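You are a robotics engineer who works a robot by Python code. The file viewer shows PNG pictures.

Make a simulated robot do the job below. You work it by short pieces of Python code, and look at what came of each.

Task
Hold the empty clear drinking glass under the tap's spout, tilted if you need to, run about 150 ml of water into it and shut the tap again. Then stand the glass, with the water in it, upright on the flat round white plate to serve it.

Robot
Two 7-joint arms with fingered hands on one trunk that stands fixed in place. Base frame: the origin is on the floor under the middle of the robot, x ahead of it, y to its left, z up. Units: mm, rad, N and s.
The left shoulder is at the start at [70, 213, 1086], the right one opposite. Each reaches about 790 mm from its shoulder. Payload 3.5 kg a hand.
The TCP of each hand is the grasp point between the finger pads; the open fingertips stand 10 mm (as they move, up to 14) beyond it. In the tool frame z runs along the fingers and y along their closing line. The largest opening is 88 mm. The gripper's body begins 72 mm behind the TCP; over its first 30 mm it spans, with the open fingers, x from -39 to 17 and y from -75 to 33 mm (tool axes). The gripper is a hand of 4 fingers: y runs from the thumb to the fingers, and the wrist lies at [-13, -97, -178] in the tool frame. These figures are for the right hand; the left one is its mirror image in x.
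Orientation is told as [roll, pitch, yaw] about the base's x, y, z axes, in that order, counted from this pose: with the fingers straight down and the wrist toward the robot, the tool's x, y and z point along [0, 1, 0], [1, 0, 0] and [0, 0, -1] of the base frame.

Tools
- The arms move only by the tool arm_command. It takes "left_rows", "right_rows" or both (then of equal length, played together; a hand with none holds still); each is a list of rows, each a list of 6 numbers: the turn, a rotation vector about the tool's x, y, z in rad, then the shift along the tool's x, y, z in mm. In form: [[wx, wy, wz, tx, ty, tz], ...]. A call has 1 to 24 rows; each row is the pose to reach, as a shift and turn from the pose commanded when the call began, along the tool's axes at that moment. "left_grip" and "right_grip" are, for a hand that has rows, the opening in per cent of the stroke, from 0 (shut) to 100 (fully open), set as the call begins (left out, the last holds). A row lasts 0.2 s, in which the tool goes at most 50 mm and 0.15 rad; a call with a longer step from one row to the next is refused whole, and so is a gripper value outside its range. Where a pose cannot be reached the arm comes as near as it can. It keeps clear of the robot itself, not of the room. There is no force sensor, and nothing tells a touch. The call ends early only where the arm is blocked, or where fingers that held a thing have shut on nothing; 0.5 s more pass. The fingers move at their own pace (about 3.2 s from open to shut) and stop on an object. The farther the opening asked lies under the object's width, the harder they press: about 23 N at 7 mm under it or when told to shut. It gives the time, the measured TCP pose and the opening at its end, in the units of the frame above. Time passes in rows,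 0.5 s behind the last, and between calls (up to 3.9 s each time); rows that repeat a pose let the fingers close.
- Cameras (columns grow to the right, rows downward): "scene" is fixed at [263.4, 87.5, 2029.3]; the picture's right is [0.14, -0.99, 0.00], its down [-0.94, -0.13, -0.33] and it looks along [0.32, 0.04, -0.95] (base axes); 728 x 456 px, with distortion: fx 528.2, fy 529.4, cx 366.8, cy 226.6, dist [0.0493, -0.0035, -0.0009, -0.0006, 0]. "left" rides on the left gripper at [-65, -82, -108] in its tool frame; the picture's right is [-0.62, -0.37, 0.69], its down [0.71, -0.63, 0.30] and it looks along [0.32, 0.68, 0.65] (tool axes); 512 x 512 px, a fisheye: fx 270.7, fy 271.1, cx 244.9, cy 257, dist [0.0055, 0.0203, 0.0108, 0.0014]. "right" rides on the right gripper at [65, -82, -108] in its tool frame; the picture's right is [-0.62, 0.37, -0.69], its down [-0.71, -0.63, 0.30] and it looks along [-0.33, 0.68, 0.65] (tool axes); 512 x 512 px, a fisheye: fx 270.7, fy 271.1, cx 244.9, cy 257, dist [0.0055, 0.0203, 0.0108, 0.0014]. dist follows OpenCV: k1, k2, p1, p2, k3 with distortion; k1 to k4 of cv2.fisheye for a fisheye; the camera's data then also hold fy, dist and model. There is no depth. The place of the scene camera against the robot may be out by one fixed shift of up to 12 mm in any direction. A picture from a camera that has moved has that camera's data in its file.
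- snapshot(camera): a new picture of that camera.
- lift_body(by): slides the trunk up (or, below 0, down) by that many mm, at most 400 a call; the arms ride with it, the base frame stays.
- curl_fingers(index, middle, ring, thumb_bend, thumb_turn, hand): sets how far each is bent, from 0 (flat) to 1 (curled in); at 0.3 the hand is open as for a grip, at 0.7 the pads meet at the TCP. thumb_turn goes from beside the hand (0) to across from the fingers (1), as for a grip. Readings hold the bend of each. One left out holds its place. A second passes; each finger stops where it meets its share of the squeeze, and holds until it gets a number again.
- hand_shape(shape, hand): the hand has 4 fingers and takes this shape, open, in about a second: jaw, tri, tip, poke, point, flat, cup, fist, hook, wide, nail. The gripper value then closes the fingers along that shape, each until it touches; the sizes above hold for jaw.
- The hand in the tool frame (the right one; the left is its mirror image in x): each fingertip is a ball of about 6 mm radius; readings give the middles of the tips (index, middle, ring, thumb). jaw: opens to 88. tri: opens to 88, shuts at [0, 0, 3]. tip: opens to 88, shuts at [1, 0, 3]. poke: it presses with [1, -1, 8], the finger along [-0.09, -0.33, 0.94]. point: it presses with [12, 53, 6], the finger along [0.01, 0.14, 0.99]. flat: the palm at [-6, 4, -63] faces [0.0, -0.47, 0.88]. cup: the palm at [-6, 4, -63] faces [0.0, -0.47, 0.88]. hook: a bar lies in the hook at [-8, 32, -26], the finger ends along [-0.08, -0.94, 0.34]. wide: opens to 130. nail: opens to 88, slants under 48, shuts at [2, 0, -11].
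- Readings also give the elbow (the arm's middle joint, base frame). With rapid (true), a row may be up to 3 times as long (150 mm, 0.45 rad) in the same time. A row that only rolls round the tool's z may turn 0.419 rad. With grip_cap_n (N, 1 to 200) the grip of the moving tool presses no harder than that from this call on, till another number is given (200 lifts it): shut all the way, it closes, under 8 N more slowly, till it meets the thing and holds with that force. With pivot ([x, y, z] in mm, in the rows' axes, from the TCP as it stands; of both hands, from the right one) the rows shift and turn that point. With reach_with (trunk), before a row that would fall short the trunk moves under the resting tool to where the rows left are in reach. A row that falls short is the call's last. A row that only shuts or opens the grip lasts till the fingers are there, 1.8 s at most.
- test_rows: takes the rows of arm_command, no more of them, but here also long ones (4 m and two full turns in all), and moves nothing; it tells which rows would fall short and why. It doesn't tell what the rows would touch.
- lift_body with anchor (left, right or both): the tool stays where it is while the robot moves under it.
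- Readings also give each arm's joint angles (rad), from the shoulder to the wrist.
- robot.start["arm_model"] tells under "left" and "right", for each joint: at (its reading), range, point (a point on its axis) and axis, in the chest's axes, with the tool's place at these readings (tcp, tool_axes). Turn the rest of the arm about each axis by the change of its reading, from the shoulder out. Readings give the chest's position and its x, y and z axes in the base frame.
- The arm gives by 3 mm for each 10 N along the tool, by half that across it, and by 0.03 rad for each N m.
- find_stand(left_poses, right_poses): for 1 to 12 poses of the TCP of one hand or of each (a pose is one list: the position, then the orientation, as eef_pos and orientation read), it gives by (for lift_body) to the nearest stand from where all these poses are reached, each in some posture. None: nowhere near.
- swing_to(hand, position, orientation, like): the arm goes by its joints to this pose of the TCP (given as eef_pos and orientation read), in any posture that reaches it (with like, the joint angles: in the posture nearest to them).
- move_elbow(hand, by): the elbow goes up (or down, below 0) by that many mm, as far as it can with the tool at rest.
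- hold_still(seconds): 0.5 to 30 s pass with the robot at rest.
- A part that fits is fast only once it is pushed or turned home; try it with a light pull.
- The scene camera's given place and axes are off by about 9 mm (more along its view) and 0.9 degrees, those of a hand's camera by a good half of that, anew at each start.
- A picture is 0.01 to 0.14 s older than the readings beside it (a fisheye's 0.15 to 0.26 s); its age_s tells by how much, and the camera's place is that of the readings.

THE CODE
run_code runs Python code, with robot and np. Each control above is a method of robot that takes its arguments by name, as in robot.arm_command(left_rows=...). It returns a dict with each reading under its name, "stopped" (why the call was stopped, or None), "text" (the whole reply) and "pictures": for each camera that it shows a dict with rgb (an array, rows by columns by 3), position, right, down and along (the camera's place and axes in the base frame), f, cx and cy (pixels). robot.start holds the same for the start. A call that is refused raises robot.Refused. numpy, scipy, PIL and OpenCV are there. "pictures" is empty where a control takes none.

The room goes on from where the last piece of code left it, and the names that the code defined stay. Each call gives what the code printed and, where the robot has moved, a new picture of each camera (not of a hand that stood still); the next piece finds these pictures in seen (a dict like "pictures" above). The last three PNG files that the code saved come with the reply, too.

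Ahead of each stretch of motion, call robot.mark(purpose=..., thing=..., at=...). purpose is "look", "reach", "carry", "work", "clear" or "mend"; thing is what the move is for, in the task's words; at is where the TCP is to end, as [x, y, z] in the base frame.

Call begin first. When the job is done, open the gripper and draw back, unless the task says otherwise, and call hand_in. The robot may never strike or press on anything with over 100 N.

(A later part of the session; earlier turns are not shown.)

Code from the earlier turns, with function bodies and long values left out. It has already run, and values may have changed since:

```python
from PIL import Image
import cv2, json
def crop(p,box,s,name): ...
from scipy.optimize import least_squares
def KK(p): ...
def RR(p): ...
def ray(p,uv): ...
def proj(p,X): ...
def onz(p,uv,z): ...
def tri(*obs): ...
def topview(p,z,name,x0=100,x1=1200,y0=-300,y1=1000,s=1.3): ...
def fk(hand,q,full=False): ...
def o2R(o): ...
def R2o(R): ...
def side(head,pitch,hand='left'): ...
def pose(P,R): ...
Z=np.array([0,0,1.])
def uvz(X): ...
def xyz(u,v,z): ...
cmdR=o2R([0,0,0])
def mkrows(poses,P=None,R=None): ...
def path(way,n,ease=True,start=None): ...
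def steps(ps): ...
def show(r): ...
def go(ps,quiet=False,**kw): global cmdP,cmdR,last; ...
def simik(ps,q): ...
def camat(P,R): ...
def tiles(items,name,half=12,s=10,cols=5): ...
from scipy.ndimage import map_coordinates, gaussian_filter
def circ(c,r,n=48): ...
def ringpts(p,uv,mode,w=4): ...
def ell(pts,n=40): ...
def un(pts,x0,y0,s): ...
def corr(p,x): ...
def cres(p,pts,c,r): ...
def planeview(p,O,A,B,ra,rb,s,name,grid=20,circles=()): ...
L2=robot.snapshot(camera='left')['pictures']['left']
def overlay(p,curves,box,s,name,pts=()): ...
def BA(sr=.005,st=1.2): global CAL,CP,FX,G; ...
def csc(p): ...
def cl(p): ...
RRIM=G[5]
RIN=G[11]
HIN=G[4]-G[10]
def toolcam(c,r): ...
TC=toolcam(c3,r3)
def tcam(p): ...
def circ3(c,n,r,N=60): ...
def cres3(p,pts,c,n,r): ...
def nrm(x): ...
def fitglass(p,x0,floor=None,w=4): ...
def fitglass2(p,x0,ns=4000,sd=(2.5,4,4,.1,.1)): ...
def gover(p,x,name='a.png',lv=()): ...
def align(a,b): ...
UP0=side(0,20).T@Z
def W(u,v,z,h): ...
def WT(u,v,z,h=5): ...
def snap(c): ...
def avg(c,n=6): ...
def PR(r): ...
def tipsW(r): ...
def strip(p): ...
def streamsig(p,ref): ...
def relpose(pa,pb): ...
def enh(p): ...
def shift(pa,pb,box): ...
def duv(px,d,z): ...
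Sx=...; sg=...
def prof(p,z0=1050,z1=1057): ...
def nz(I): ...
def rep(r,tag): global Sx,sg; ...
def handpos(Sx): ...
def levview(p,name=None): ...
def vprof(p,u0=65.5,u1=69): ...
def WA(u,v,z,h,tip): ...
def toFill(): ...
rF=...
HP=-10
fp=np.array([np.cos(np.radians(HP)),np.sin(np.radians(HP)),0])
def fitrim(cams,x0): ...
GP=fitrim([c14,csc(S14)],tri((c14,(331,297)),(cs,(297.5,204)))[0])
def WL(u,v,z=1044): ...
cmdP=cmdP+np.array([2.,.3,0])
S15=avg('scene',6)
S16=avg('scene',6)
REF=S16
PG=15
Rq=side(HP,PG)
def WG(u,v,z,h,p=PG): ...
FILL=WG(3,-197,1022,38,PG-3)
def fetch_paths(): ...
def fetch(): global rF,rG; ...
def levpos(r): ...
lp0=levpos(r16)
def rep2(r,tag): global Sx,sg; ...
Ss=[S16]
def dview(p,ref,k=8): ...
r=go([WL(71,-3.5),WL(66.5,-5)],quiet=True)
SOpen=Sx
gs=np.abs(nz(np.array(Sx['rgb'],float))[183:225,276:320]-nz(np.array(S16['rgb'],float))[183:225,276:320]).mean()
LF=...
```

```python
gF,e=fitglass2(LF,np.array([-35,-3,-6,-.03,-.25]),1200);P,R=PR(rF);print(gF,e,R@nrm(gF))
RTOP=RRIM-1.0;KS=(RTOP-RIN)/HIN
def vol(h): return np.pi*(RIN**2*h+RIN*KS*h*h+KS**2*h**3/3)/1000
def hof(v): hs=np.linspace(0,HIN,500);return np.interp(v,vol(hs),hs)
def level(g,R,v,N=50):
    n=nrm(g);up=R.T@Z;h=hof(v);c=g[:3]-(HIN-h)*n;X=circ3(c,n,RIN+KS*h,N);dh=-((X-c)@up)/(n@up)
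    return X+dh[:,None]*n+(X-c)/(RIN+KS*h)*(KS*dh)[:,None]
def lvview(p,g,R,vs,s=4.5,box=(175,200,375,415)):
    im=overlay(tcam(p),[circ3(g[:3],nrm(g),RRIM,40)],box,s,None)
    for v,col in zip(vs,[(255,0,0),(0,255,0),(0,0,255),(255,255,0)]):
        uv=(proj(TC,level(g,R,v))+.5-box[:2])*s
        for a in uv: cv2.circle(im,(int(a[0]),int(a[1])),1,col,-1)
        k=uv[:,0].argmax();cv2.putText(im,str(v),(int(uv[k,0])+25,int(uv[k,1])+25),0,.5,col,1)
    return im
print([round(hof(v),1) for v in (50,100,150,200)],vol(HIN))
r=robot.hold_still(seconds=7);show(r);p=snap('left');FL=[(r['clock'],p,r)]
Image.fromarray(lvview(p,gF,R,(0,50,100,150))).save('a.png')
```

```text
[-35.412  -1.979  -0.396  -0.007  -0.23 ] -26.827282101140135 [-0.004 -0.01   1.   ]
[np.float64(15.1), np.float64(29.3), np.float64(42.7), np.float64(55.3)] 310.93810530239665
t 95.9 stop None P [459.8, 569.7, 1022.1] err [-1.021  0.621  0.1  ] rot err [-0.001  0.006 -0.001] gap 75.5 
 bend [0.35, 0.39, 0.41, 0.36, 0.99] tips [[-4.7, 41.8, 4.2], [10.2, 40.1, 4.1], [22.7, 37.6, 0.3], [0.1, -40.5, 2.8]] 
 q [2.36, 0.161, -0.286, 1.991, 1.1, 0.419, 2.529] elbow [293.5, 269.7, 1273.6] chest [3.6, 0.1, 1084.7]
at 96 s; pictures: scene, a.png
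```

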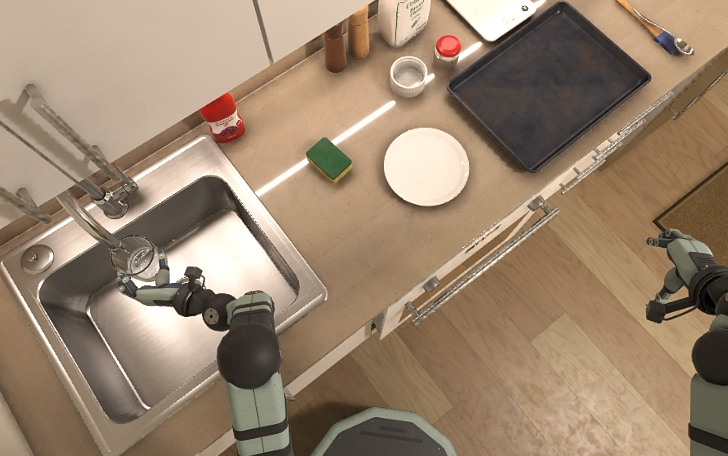

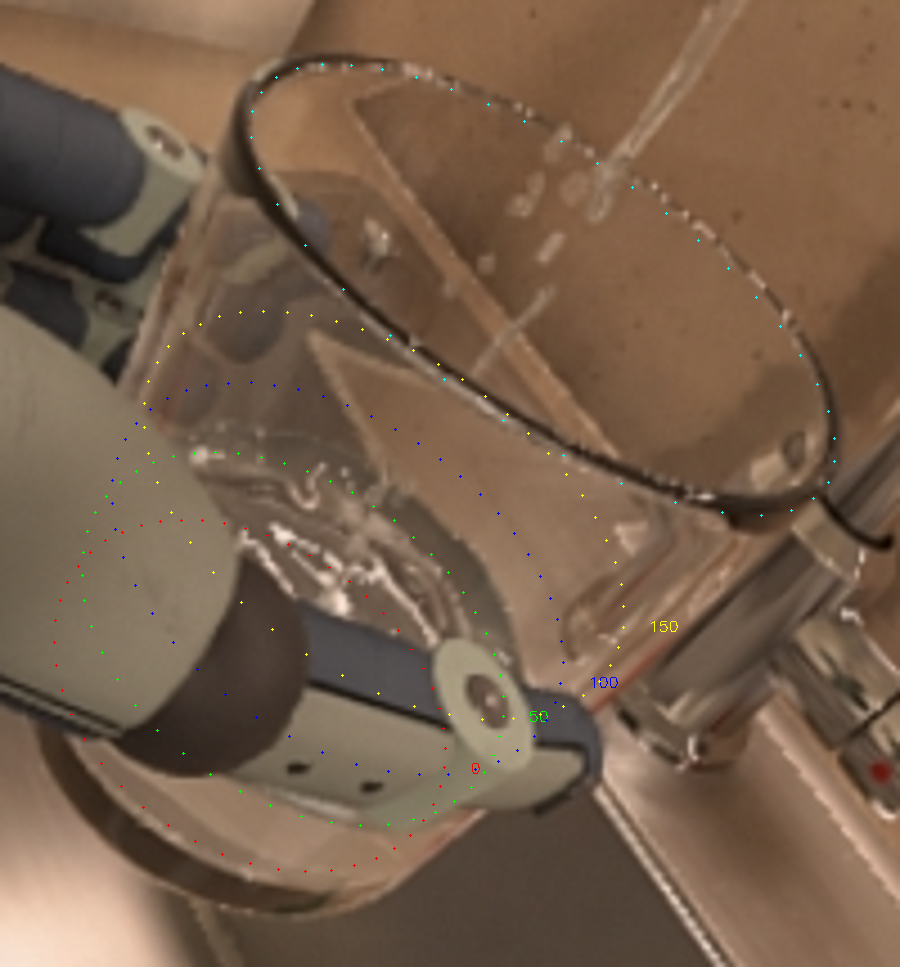

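```python
pts=un([(243,130),(264,75),(330,58),(400,68),(500,103),(650,185),(720,245),(790,320),(830,420),(820,478),(760,503),(680,492),(570,447),(420,355),(330,280),(265,200)],175,200,4.5)
rr=least_squares(lambda x:cres3(TC,pts,x[:3],nrm(x),RRIM),gF,x_scale=[1,1,1,.02,.02]);gF=rr.x;print(gF,abs(rr.fun).max(),R@nrm(gF))
r=robot.hold_still(seconds=.5);print(r['clock'])
r=robot.hold_still(seconds=max(.5,104.5-r['clock']));show(r);p=snap('left');FL.append((r['clock'],p,r))
Image.fromarray(lvview(FL[0][1],gF,R,(50,75))).save('a.png')
Image.fromarray(lvview(p,gF,R,(100,125,150))).save('b.png')
```

```text
[-36.007  -0.965  -1.244  -0.     -0.254] 1.0593799158365633 [-0.027 -0.02   0.999]
100.8
t 104.6 stop None P [459.9, 569.7, 1022.0] err [-0.921  0.621  0.   ] rot err [-0.001  0.006 -0.001] gap 75.5 
 bend [0.35, 0.39, 0.41, 0.36, 0.99] tips [[-4.3, 42.6, 4.1], [10.2, 40.1, 4.1], [22.8, 37.9, 0.5], [1.2, -40.3, 3.0]] 
 q [2.36, 0.161, -0.286, 1.991, 1.1, 0.419, 2.529] elbow [293.5, 269.7, 1273.6] chest [3.7, 0.1, 1084.7]
at 105 s; pictures: scene, a.png, b.png
```

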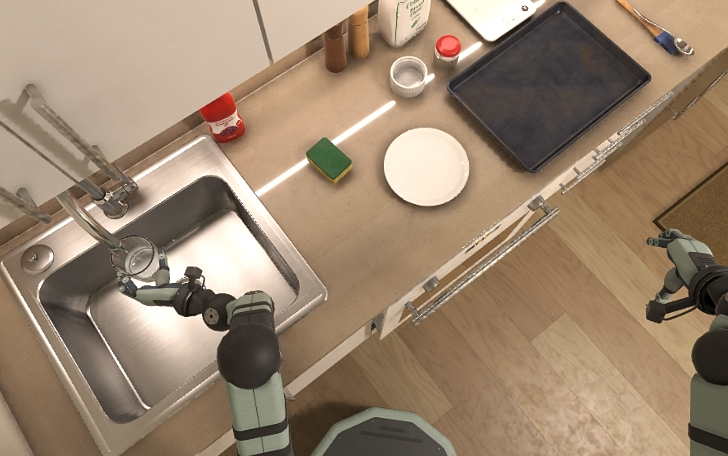

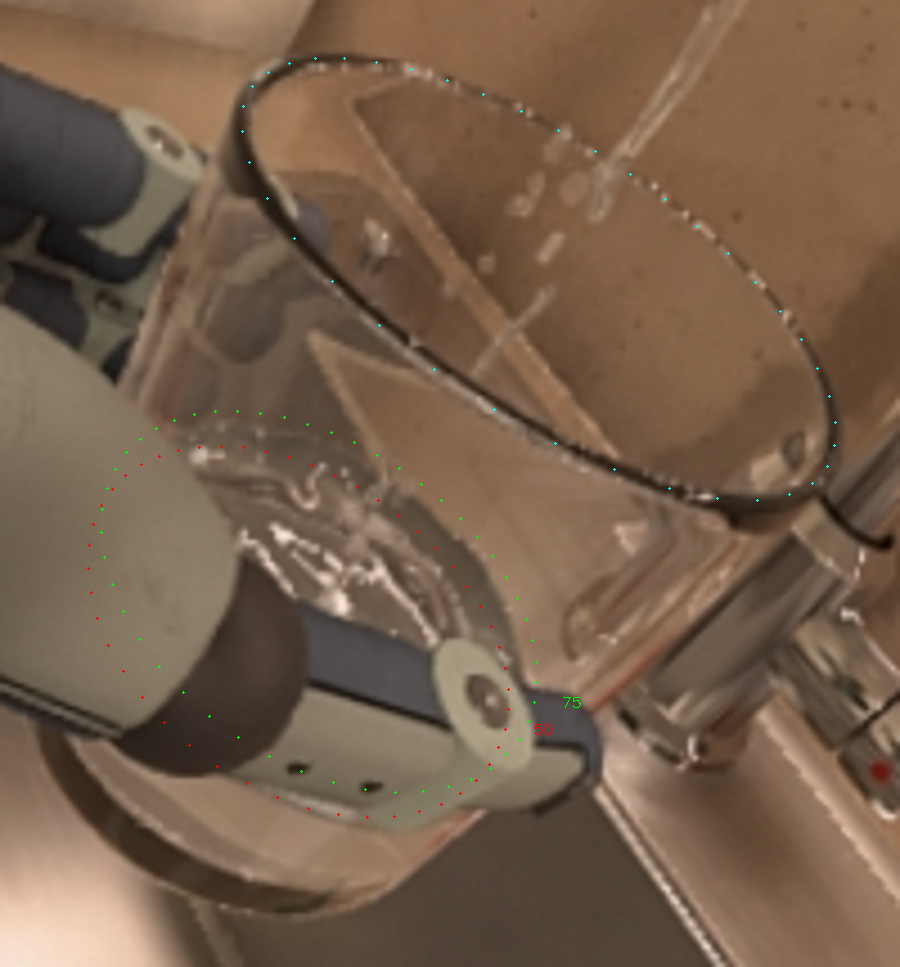

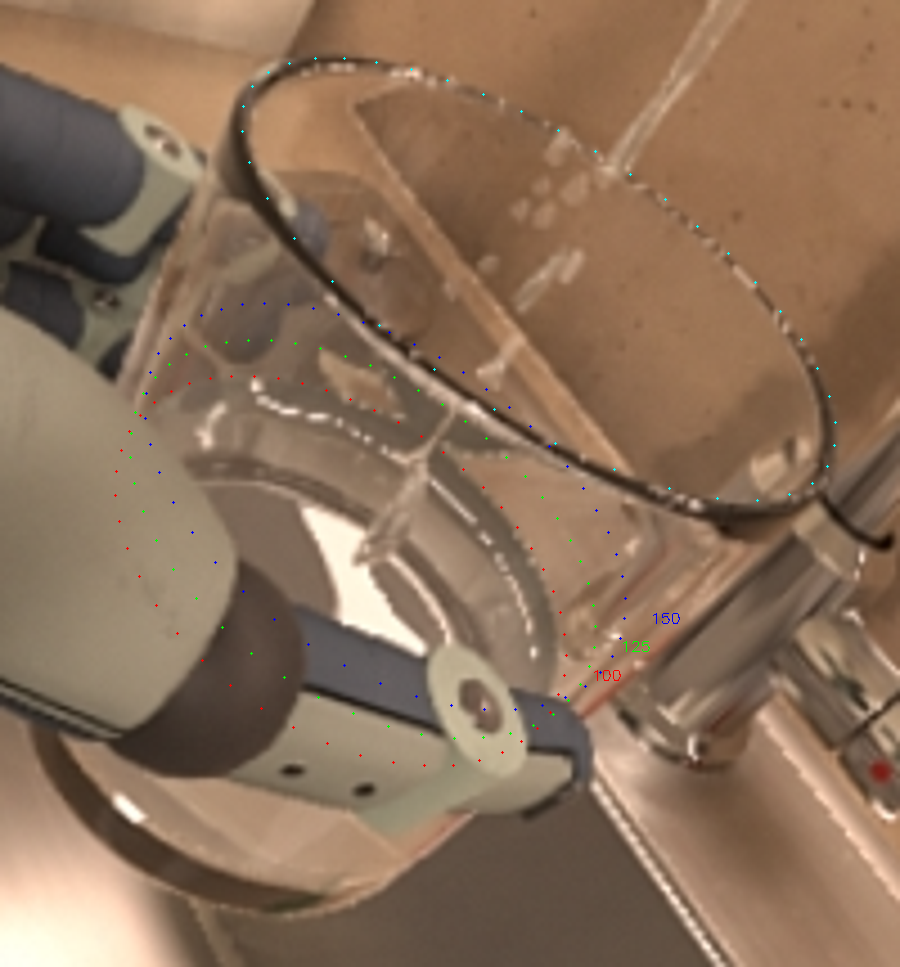

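```python
gE=np.array([-35.2,-1.9,-.7,-.03,-.235])
RcE=align(nrm(gE),UP0);Rp=side(HP,20)@RcE
Pp=np.array([GP[0],GP[1],992.])-Rp@gE[:3]-1.5*Z
out=path([WG(20,-222,1022,35,12),WG(50,-255,1022,28,12),WG(190,-285,1012,4,12.5),(Pp+24*Z-10*fp,Rp),(Pp+11*Z,Rp)],14)+[(Pp+k*Z,Rp) for k in (5,1,-1.5)]
print(steps(out),uvz(Pp))
r=robot.hold_still(seconds=.5);print(r['clock'])
r=robot.hold_still(seconds=max(.5,113.2-r['clock']));p=snap('left');FL.append((r['clock'],p,r));print(r['clock'])
r=robot.hold_still(seconds=.5);print(r['clock'])
if 114.6-r['clock']>.3: r=robot.hold_still(seconds=max(.5,114.6-r['clock']));print(r['clock'])
robot.mark(purpose='carry',thing='glass with water, set down beside the sink to free the hand for shutting the tap',at=Pp.round().tolist())
rD=go(out)
if not rD['stopped'] and 65<rD['left_finger_gap']<85:
    robot.mark(purpose='clear',thing='glass with water',at=(cmdP-65*fp+22*Z).round().tolist())
    st=(cmdP,cmdR)
    rC=go([st]*4+path([(cmdP-35*fp+4*Z,cmdR),(cmdP-65*fp+22*Z,side(HP,12))],4),left_grip=85)
    LC=snap('left')
    robot.mark(purpose='reach',thing='tap lever',at=WL(66.5,-5)[0].round().tolist())
    r=go(path([(xyz(185,-270,1025),side(-3,8)),(xyz(95,-145,1043),side(22,3)),WL(59,-42),WL(66.5,-4.5)],15),left_grip=17)
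    if not r['stopped']:
        robot.mark(purpose='work',thing='tap lever, shut',at=WL(66.5,4.5)[0].round().tolist())
        r=go([WL(66.5,-4.5)]*5+[WL(66.5,-1),WL(66.5,2),WL(66.5,4.5)],left_grip=0,quiet=True);rep2(r,'shut')
        Image.fromarray(np.hstack([np.dstack([dview(Sx,REF)]*3),levview(S16)[:500],levview(Sx)[:500]])).save('c.png')
    crop(LC,(220,240,400,420),5.5,'b.png')
Image.fromarray(lvview(p,gE,R,(125,150,175))).save('a.png')
```

```text
(np.float64(31.540001786792455), 0.08877440546544092) [ 314.534 -273.905  956.033]
109.4
113.4
114.1
114.7
t 118.7 stop None P [626.4, 293.2, 957.3] err [-0.329 -1.211  2.767] rot err [-0.005 -0.001  0.005] gap 75.9 
 bend [0.35, 0.38, 0.4, 0.36, 0.99] tips [[-5.3, 43.0, 4.6], [9.6, 41.8, 4.0], [23.7, 39.8, 0.8], [1.6, -40.4, 2.4]] 
 q [2.196, -0.093, 0.063, 1.906, 0.916, 0.812, 2.342] elbow [324.1, 185.5, 1235.9] chest [2.8, -1.7, 1085.1]
t 122.7 stop None P [563.8, 307.3, 978.2] err [1.083 1.602 1.667] rot err [ 0.001  0.002 -0.003] gap 110.1 
 bend [0.22, 0.23, 0.21, 0.0, 1.0] tips [[-5.3, 60.6, -3.5], [9.5, 61.5, -2.8], [22.9, 60.9, -7.2], [-0.3, -61.8, -5.3]] 
 q [2.255, -0.106, 0.073, 2.183, 1.189, 0.922, 2.677] elbow [317.2, 179.6, 1248.1] chest [2.9, -1.6, 1085.0]
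t 127.0 stop None P [642.9, 659.8, 1044.5] err [ 1.059 -0.495  0.5  ] rot err [-0.003 -0.    -0.   ] gap 21.9 
 bend [0.6, 0.6, 0.6, 0.59, 1.0] tips [[-4.9, 16.7, 2.5], [8.6, 17.0, 3.6], [23.4, 18.4, 0.5], [0.3, -17.6, 1.9]] 
 q [1.822, 0.344, -0.241, 0.714, 0.867, 0.169, 2.011] elbow [342.3, 319.9, 1129.8] chest [3.8, 0.4, 1086.5]
shut 130.2 lag [3.3 3.2 0.8] lever [  68.5    9.2 1045.9] roterr [ 0.005 -0.     0.002] gap 6.2 [[-6.0, 4.0, 2.4], [8.4, 7.4, 0.8], [22.1, 10.9, 0.3], [-0.5, -2.0, 0.5]] sig [0.429 0.125]
at 131 s; pictures: scene, left, c.png, b.png, a.png
```

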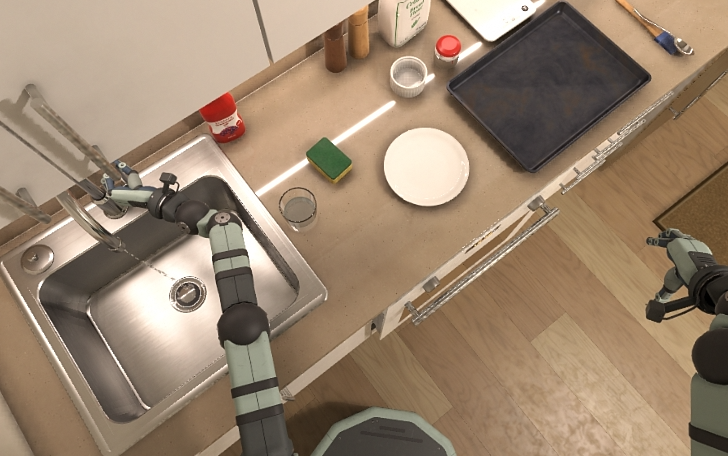

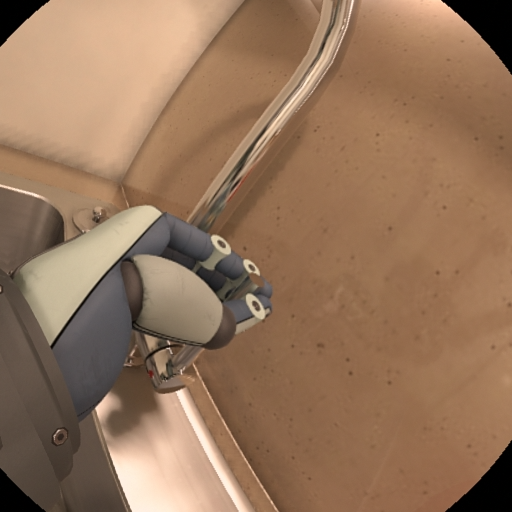

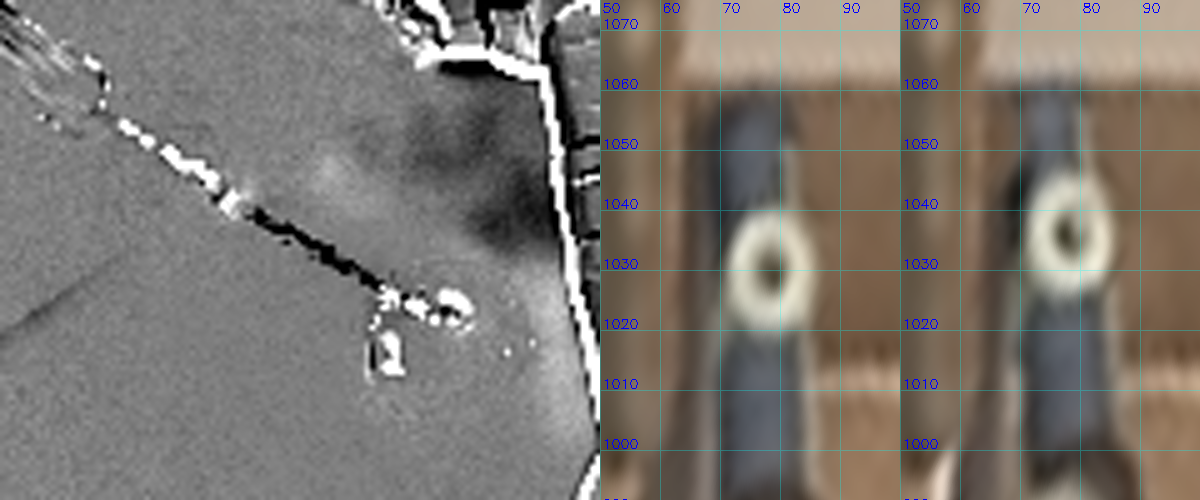

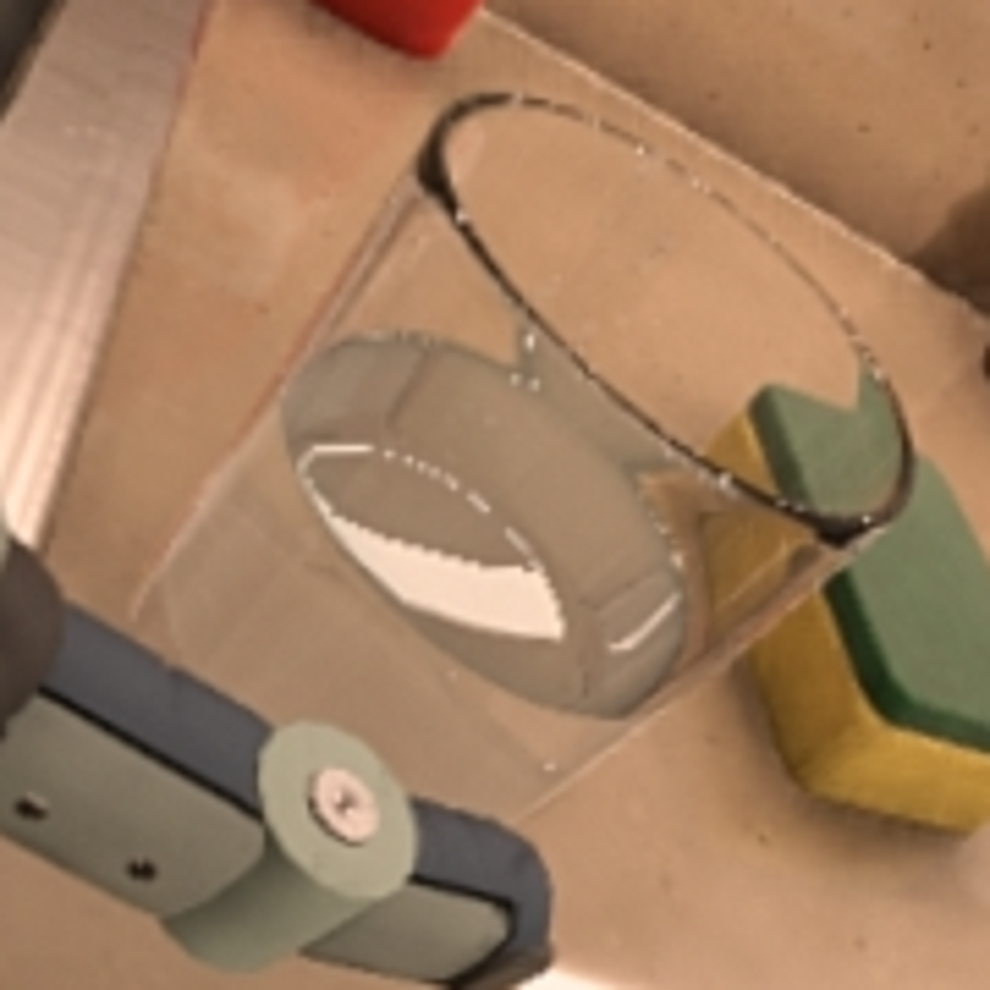

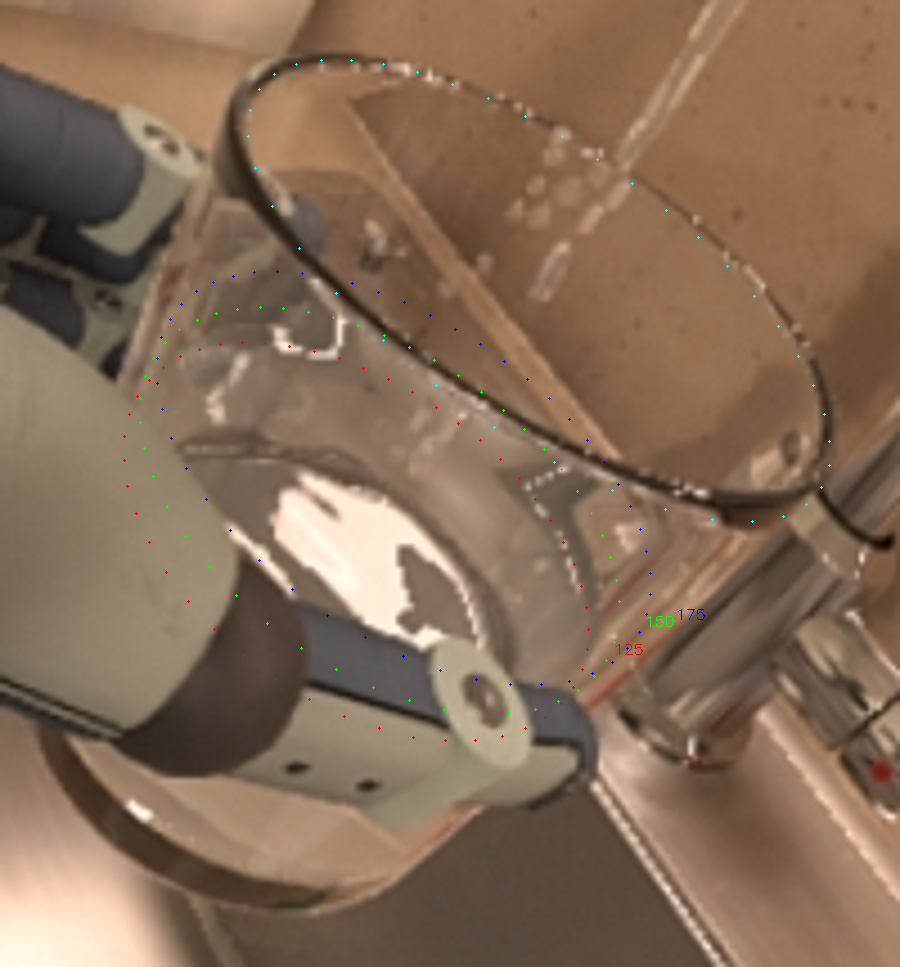

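```python
cC=cl(LC)
rim=un([(500,98),(450,118),(433,165),(460,220),(520,305),(600,390),(700,465),(800,518),(855,527),(900,497),(908,440),(870,355),(800,270),(700,185),(600,125)],220,240,5.5)
wat=un([(284,410),(296,470),(340,545),(400,605),(480,670),(560,708),(615,717)],220,240,5.5)
far=un([(310,362),(390,331),(470,345),(660,515),(688,590)],220,240,5.5)
GW=least_squares(lambda x:cres(cC,rim,x,RRIM),GP).x
def lev(pts): return least_squares(lambda h:cres(cC,pts,GW-(HIN-h[0])*Z,RIN+KS*h[0]),[42.]).x[0]
VW=[vol(lev(q)) for q in (wat,far,np.r_[wat,far])];print(GW,VW)
if 132<VW[2]<168:
    robot.mark(purpose='mend',thing='tap lever, shut',at=WL(64.6,-6)[0].round().tolist())
    r=go([WL(66.5,4.5),WL(66.5,3),WL(66,-3),WL(64.5,-13),WL(63.5,-23)],left_grip=16,quiet=True);rep2(r,'back')
    r=go([WL(63.8,-23)]*4+[WL(64.4,-17),WL(64.6,-12),WL(64.6,-8.5),WL(64.6,-6)],left_grip=0,quiet=True);rep2(r,'shut');Sa=Sx
    r=robot.hold_still(seconds=.5);rep2(r,'wait')
    Image.fromarray(np.hstack([np.dstack([dview(Sx,REF)]*3),levview(S15)[:500],levview(Sx)[:500]])).save('c.png')
```

```text
[632.005 293.656 991.845] [np.float64(136.86397233886316), np.float64(138.4651839048969), np.float64(137.49841755987765)]
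back 133.1 lag [ 0.6 -0.1 -0.2] lever [  64.8  -20.6 1043.9] roterr [ 0.005 -0.     0.   ] gap 21.1 [[-5.0, 16.4, 3.0], [10.8, 16.2, 3.3], [23.0, 17.2, 0.0], [-0.1, -16.8, 2.1]] sig [0.306 0.167]
shut 136.3 lag [-0.2 -3.   0.6] lever [  67.2   -7.  1044.4] roterr [-0.    -0.001 -0.001] gap 0.0 [[-5.0, 0.8, 2.6], [9.2, -0.8, 1.6], [23.7, -1.8, -0.4], [1.0, -5.2, 2.6]] sig [0.003 0.002]
wait 136.8 lag [-1.1 -1.6  0.1] lever [  66.2   -5.6 1043.9] roterr [ 0.001 -0.001 -0.001] gap 0.0 [[-5.0, 0.8, 2.6], [9.1, 0.0, 1.8], [23.7, 1.9, 0.8], [1.0, -5.2, 2.6]] sig [0.005 0.002]
at 137 s; pictures: scene, left, c.png
```

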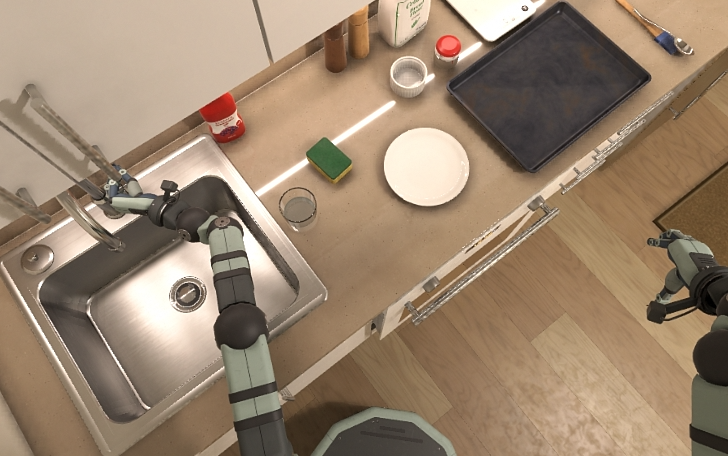

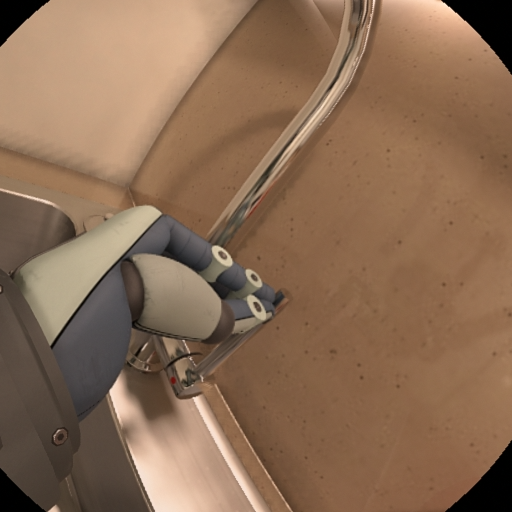

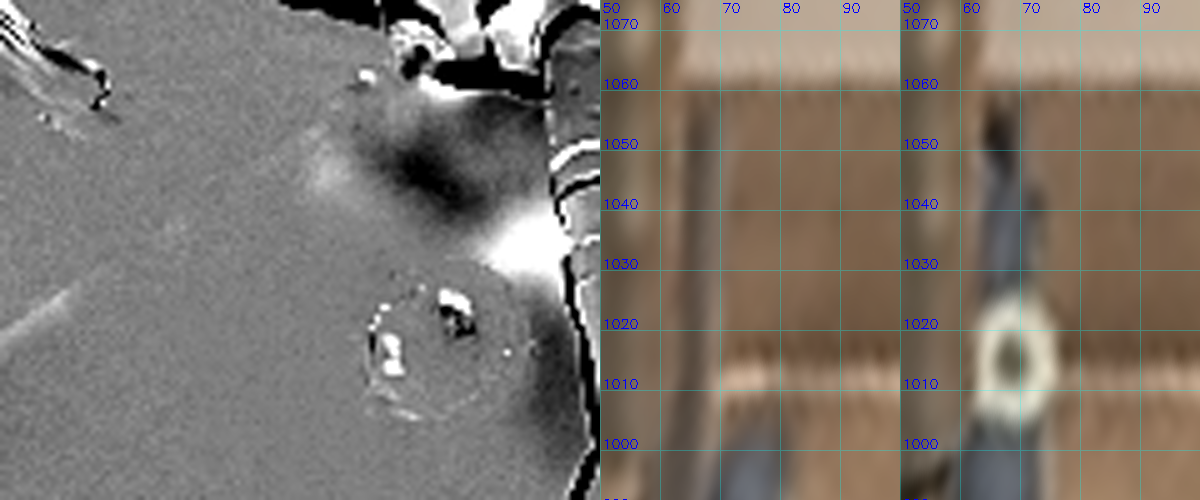

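```python
def sil(c,pts,ctr):
    out=[]
    for d in ray(c,pts):
        o=c['position']-ctr;t=np.linspace(50,350,6001)[:,None];X=o+t*d
        m=np.hypot(X[:,0],X[:,1])-KS*X[:,2];k=m.argmin();out.append((X[k,2],np.hypot(X[k,0],X[k,1])))
    return np.array(out)
def cyl(c,ctr,name,k=3.5):
    d=ctr-c['position'];d[2]=0;d/=np.linalg.norm(d);A=np.cross(d,Z)
    im=planeview(c,ctr,A,Z,(-50,50),(-135,25),6,None,grid=10).astype(float);g=np.clip((im-im.mean((0,1)))*2+128,0,255).astype(np.uint8);return g
G2=np.array([G[2],G[3],G[4]])
for n,q in dict(outL=[(370,200),(300,335),(240,460),(160,635)],outR=[(935,590),(820,705),(700,815),(560,930)],inR=[(870,610),(700,780),(570,890)]).items(): print(n,sil(CP['L2'],un(q,240,215,6),G2).round(1).tolist())
def enh2(p,box,s,name):
    im=np.array(Image.fromarray(np.array(p['rgb']).astype(np.uint8)).crop(box).resize((int((box[2]-box[0])*s),int((box[3]-box[1])*s)),Image.BICUBIC)).astype(float)
    g=im.mean(2);g=128+5*(g-gaussian_filter(g,22));Image.fromarray(np.clip(g,0,255).astype(np.uint8)).save(name)
enh2(L2,(240,215,420,395),6,'a.png');enh2(LC,(220,240,400,420),5.5,'b.png')
h=hof(VW[2]);overlay(cC,[circ(GW,RRIM,80),circ(GW-(HIN-h)*Z,RIN+KS*h,80),circ(GW-HIN*Z,RIN)],(220,240,400,420),5.5,'c.png')
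rr=least_squares(lambda x:cres(cC,np.r_[wat,far],GW-x[0]*Z,x[1]),[42.,35]);print(rr.x,rr.fun,HIN,RIN,KS)
```

```text
outL [[-7.1, 38.4], [-26.4, 38.0], [-46.0, 36.9], [-77.6, 34.4]]
outR [[-5.6, 39.5], [-25.2, 38.4], [-47.3, 36.9], [-75.7, 34.5]]
inR [[-12.9, 35.5], [-44.2, 33.9], [-70.4, 31.6]]
[41.968 34.986] [-0.852 -0.628  0.144  1.308  0.604 -0.401 -1.317  1.216  0.691 -0.641 -0.268  0.256] 81.42240180465114 31.932051408172914 0.07106032953458419
at 137 s; pictures: a.png, b.png, c.png
```

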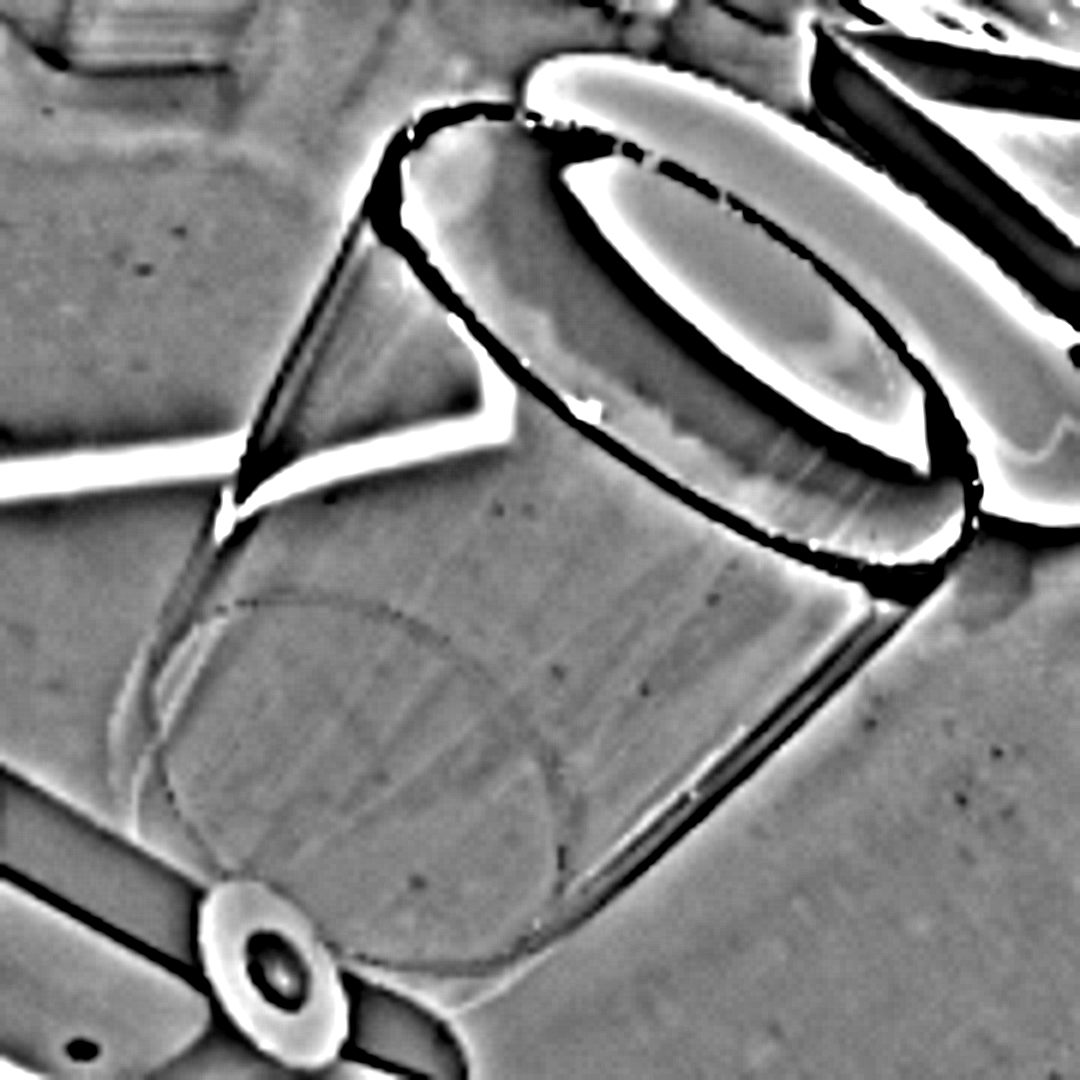

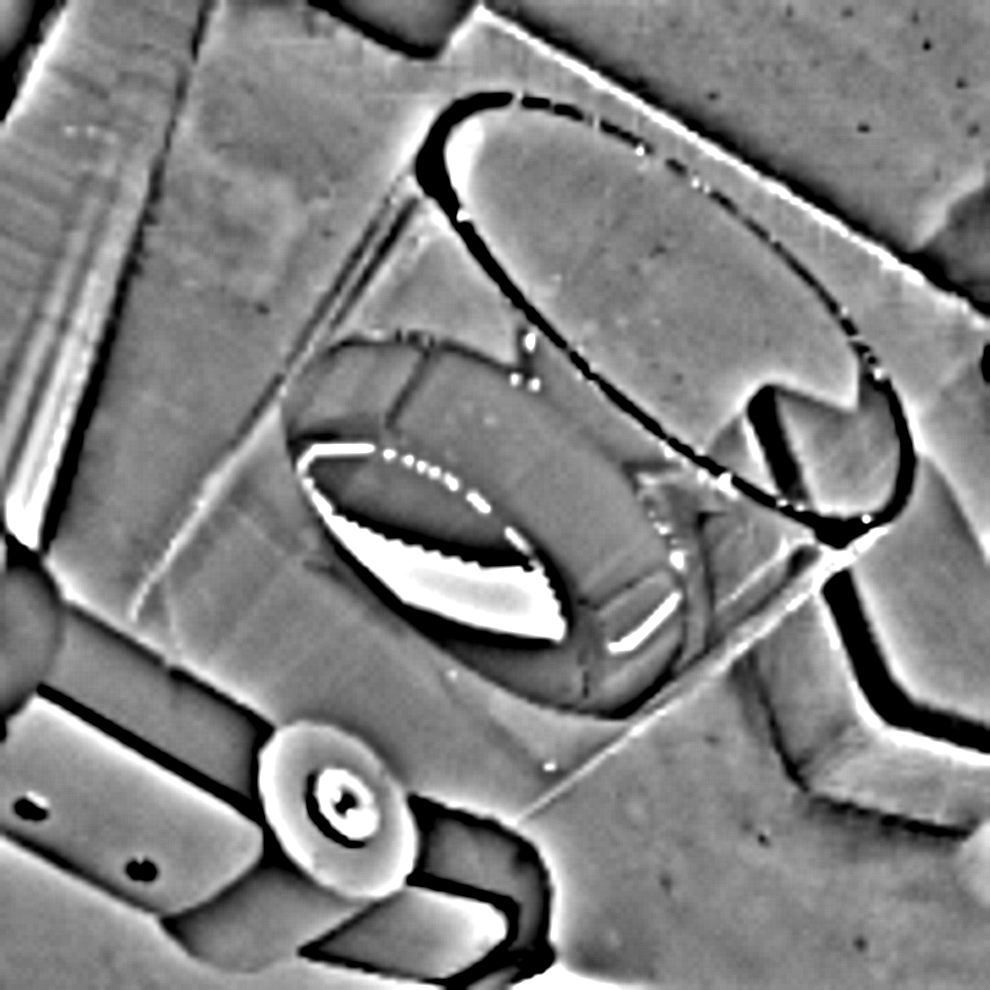

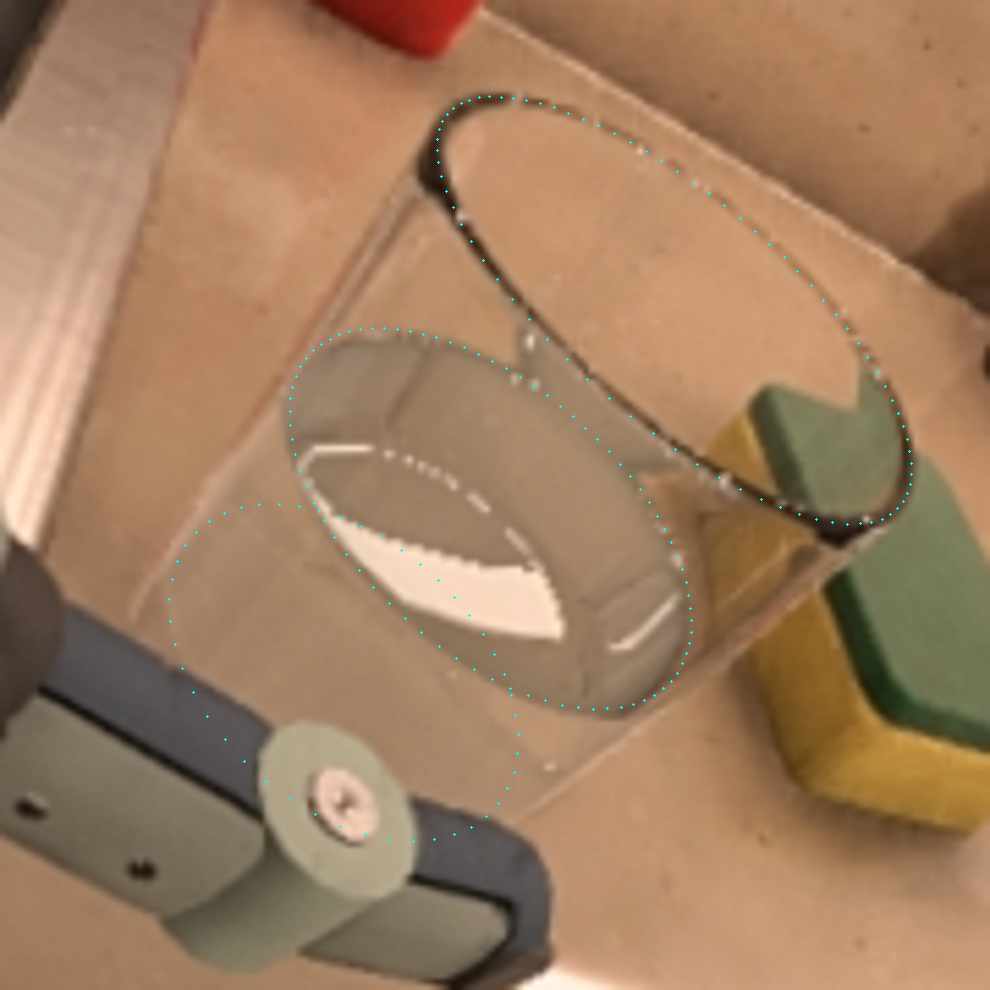

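```python
REF=avg('scene',6)
GW2=fitrim([csc(REF),cC],GW);print(GW,GW2)
PGR=np.array([GW[0],GW[1],955.])-3*fp-1*Rq[:,1]
def fetch_paths():
    u,v,z=uvz(cmdP);st=(cmdP,cmdR)
    p1=[st,st]+path([WL(u-7,v-45),WG(95,-130,1043,26,4),WG(175,-255,1015,4,10),WG(240,-312,968,HP),(PGR-45*fp,Rq),(PGR,Rq)],17)
    p2=path([(PGR+28*Z-14*fp,Rq),WG(190,-290,1018,2,13),WG(50,-255,1022,28,PG-3),WG(20,-222,1022,35,PG-3),FILL],15,start=p1[-1])
    return p1,p2
robot.mark(purpose='mend',thing='tap lever, open to a drip to top the glass up to 150 ml',at=WL(66.5,-3)[0].round().tolist())
r=go([WL(64.8,-9),WL(64.8,-9),WL(65,-8),WL(66,-3),WL(66.5,.5)],left_grip=16,quiet=True);rep2(r,'in')
r=go([WL(66.5,.5)],left_grip=0,quiet=True);rep2(r,'pinch');Ss=[Sx]
vv=.5;ok=sg[0]>.035
for dv in (1.5,1,.7,.6,.6,.5,.5,.5):
    if ok: break
    vv-=dv;r=go([WL(66.5,vv)],quiet=True);rep2(r,round(vv,1));Ss.append(Sx)
    m=np.mean([sg[0],streamsig(snap('scene'),REF)[0]]);print(m);ok=m>.035
    if r['left_finger_gap']<4: break
SOpen=Sx
if ok:
    fetch();LF2=snap('left');crop(LF2,(175,160,395,415),4,'b.png')
Image.fromarray(np.hstack([np.dstack([dview(SOpen,REF)]*3),levview(Ss[0])[:500],levview(SOpen)[:500]])).save('a.png')
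```

```text
[632.005 293.656 991.845] [631.269 293.076 992.334]
in 138.4 lag [ 1.6 -0.9 -0.1] lever [  69.1    2.1 1044.6] roterr [ 0.001 -0.001 -0.001] gap 21.4 [[-4.9, 16.2, 3.7], [9.1, 15.7, 2.8], [22.9, 16.2, -0.4], [-0.8, -17.2, 1.8]] sig [0.002 0.002]
pinch 139.9 lag [-0.7 -1.3 -2.5] lever [  66.2    1.7 1043.1] roterr [0.003 0.001 0.004] gap 7.8 [[-7.4, 8.4, 2.0], [9.8, 9.5, 4.8], [22.7, 10.1, 0.0], [-1.2, -8.6, 2.2]] sig [0.004 0.001]
-1.0 140.4 lag [-1.9  1.6 -1. ] lever [  65.     3.6 1044.3] roterr [0.003 0.001 0.002] gap 7.0 [[-6.5, 8.6, 3.4], [9.8, 9.5, 4.8], [22.7, 10.1, 0.0], [-1.2, -8.6, 2.2]] sig [0.004 0.002]
0.002736542267721631
-2.0 140.7 lag [-1.9  2.6 -1. ] lever [  65.     3.6 1044.3] roterr [0.003 0.001 0.002] gap 7.0 [[-6.5, 8.6, 3.4], [9.8, 9.5, 4.8], [22.7, 10.1, 0.0], [-1.2, -8.6, 2.2]] sig [0.002 0.001]
0.0024544881805791284
-2.7 141.1 lag [-1.9  2.7 -1. ] lever [  65.     2.6 1043.9] roterr [0.003 0.001 0.002] gap 7.2 [[-6.5, 8.6, 3.4], [9.8, 9.5, 4.8], [23.5, 9.2, 0.1], [-0.4, -8.7, 1.4]] sig [0.004 0.002]
0.004578016722936418
-3.3 141.8 lag [-1.   0.1 -0.9] lever [  64.9   -1.2 1044. ] roterr [0.001 0.001 0.002] gap 7.4 [[-6.6, 7.4, 2.2], [8.2, 8.1, 2.2], [23.1, 8.4, -0.3], [0.3, -5.7, 1.5]] sig [0.004 0.002]
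0.003223999960466195
t 143.2 stop stopped in row 1 (left hand): the held thing left the tool; the commanded pose is now the measured one P [635.8, 661.4, 1043.0] err [-6.465  0.68  -1.   ] rot err [-0.006 -0.002  0.002] gap 0.0 
 bend [0.71, 0.73, 0.71, 0.75, 1.0] tips [[-8.9, -0.8, 2.2], [10.1, -1.6, 1.9], [23.6, 0.9, 0.3], [0.1, 7.6, -5.4]] 
 q [1.85, 0.349, -0.223, 0.773, 0.881, 0.213, 2.019] elbow [340.5, 317.5, 1134.1] chest [3.9, 1.3, 1086.2]
clock: 143.2
left_eef_pos: [635.8, 661.4, 1043.0]
left_orientation: [-1.538, -0.002, 2.188]
left_finger_gap: 0.0
left_shape: wide
left_bend: [0.71, 0.73, 0.71, 0.75, 1.0]
left_fingertips: [[-8.9, -0.8, 2.2], [10.1, -1.6, 1.9], [23.6, 0.9, 0.3], [0.1, 7.6, -5.4]]
left_joint angles: [1.85, 0.349, -0.223, 0.773, 0.881, 0.213, 2.019]
left_elbow: [340.5, 317.5, 1134.1]
right_eef_pos: [508.7, -324.1, 1232.5]
right_orientation: [0.0, 0.004, 0.0]
right_finger_gap: 87.8
right_shape: jaw
right_bend: [0.3, 0.3, 0.3, 0.3, 0.97]
right_fingertips: [[4.7, 48.5, 1.6], [-9.4, 50.2, 3.3], [-23.3, 50.3, -0.1], [0.2, -49.5, 1.3]]
right_joint angles: [2.965, 0.428, 0.37, 1.285, 0.942, -0.86, -0.852]
right_elbow: [145.9, -327.4, 1352.5]
left joints allow a turn about the tool's z of: [4.189, -2.793]
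trunk travel left (down, up): [-649.0, 191.0]
chest position: [3.9, 1.3, 1086.2]
chest axes: [[1.0, 0.0004, -0.0022], [-0.0004, 1.0, -0.0009], [0.0022, 0.0009, 1.0]]
stopped in row 1 (left hand): the held thing left the tool; the commanded pose is now the measured one
-3.9 143.2 lag [-5.1 -4.1 -1. ] lever [  58.    -9.  1044.6] roterr [-0.006 -0.002  0.002] gap 0.0 [[-8.9, -0.8, 2.2], [10.1, -1.6, 1.9], [23.6, 0.9, 0.3], [0.1, 7.6, -5.4]] sig [0.003 0.002]
0.0037914330974029627
at 143 s; pictures: scene, a.png
```

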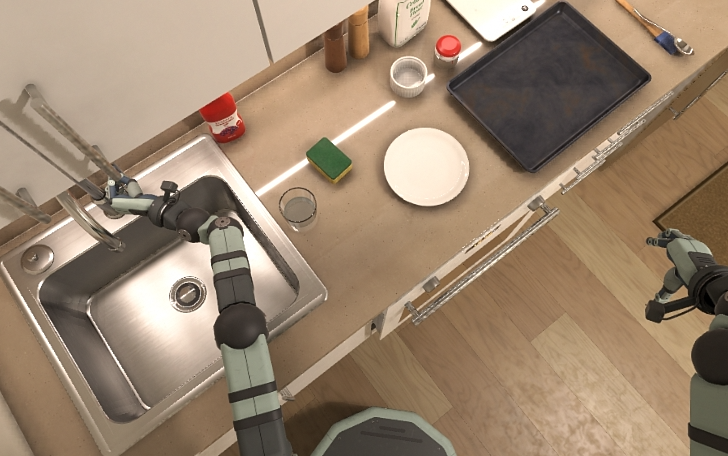

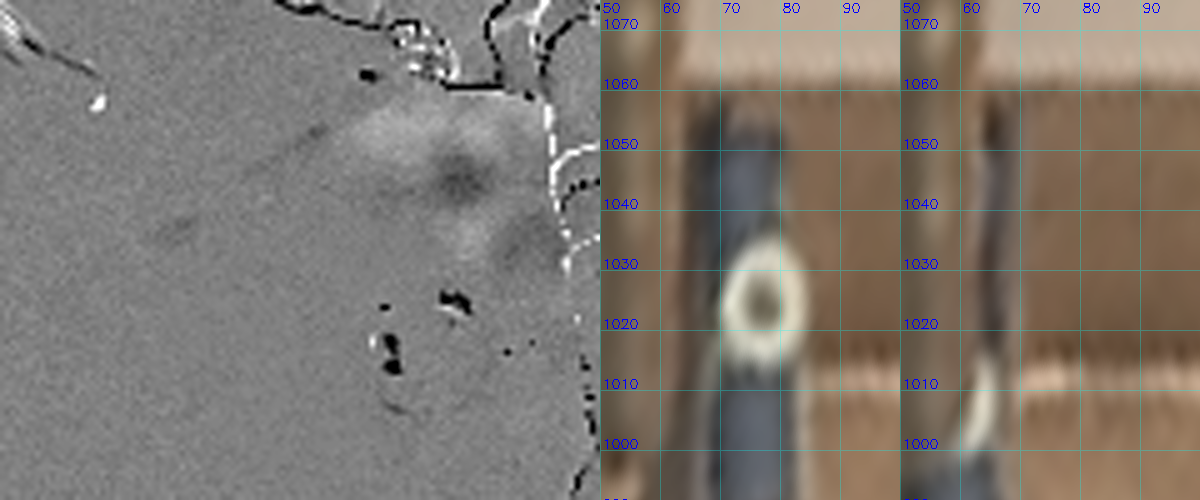

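```python
cmdP,cmdR=PR(r)
ps=[(cmdP,cmdR),WL(61,-9),WL(64,-9),WL(65.5,-5),WL(66.3,0),WL(66.5,2.8)]
r=go(ps,left_grip=16,quiet=True);rep2(r,'in')
e=uvz(PR(r)[0])-[66.5,2.8,1044];print(e)
cmdP=cmdP+.6*(PR(r)[0]-cmdP)
r=go([WL(66.5,2.8)],left_grip=0,quiet=True);rep2(r,'pinch')
Image.fromarray(np.hstack([np.dstack([dview(Sx,REF)]*3),levview(S16)[:500],levview(Sx)[:500]])).save('a.png')
```

```text
in 145.7 lag [3.2 2.1 1.5] lever [  71.     7.9 1046. ] roterr [ 0.007 -0.001  0.003] gap 20.2 [[-5.1, 16.0, 2.7], [9.0, 15.3, 3.0], [22.5, 16.6, 0.0], [-0.3, -17.3, 3.5]] sig [0.003 0.001]
[3.221 2.15  1.5  ]
pinch 147.1 lag [ 1.2  1.4 -1.1] lever [  67.2    6.6 1042.8] roterr [ 0.006 -0.001  0.005] gap 6.3 [[-3.8, 9.0, 2.7], [8.8, 10.8, 2.2], [22.7, 12.5, -0.2], [0.1, -7.6, 1.9]] sig [0.004 0.001]
at 147 s; pictures: scene, left, a.png
```

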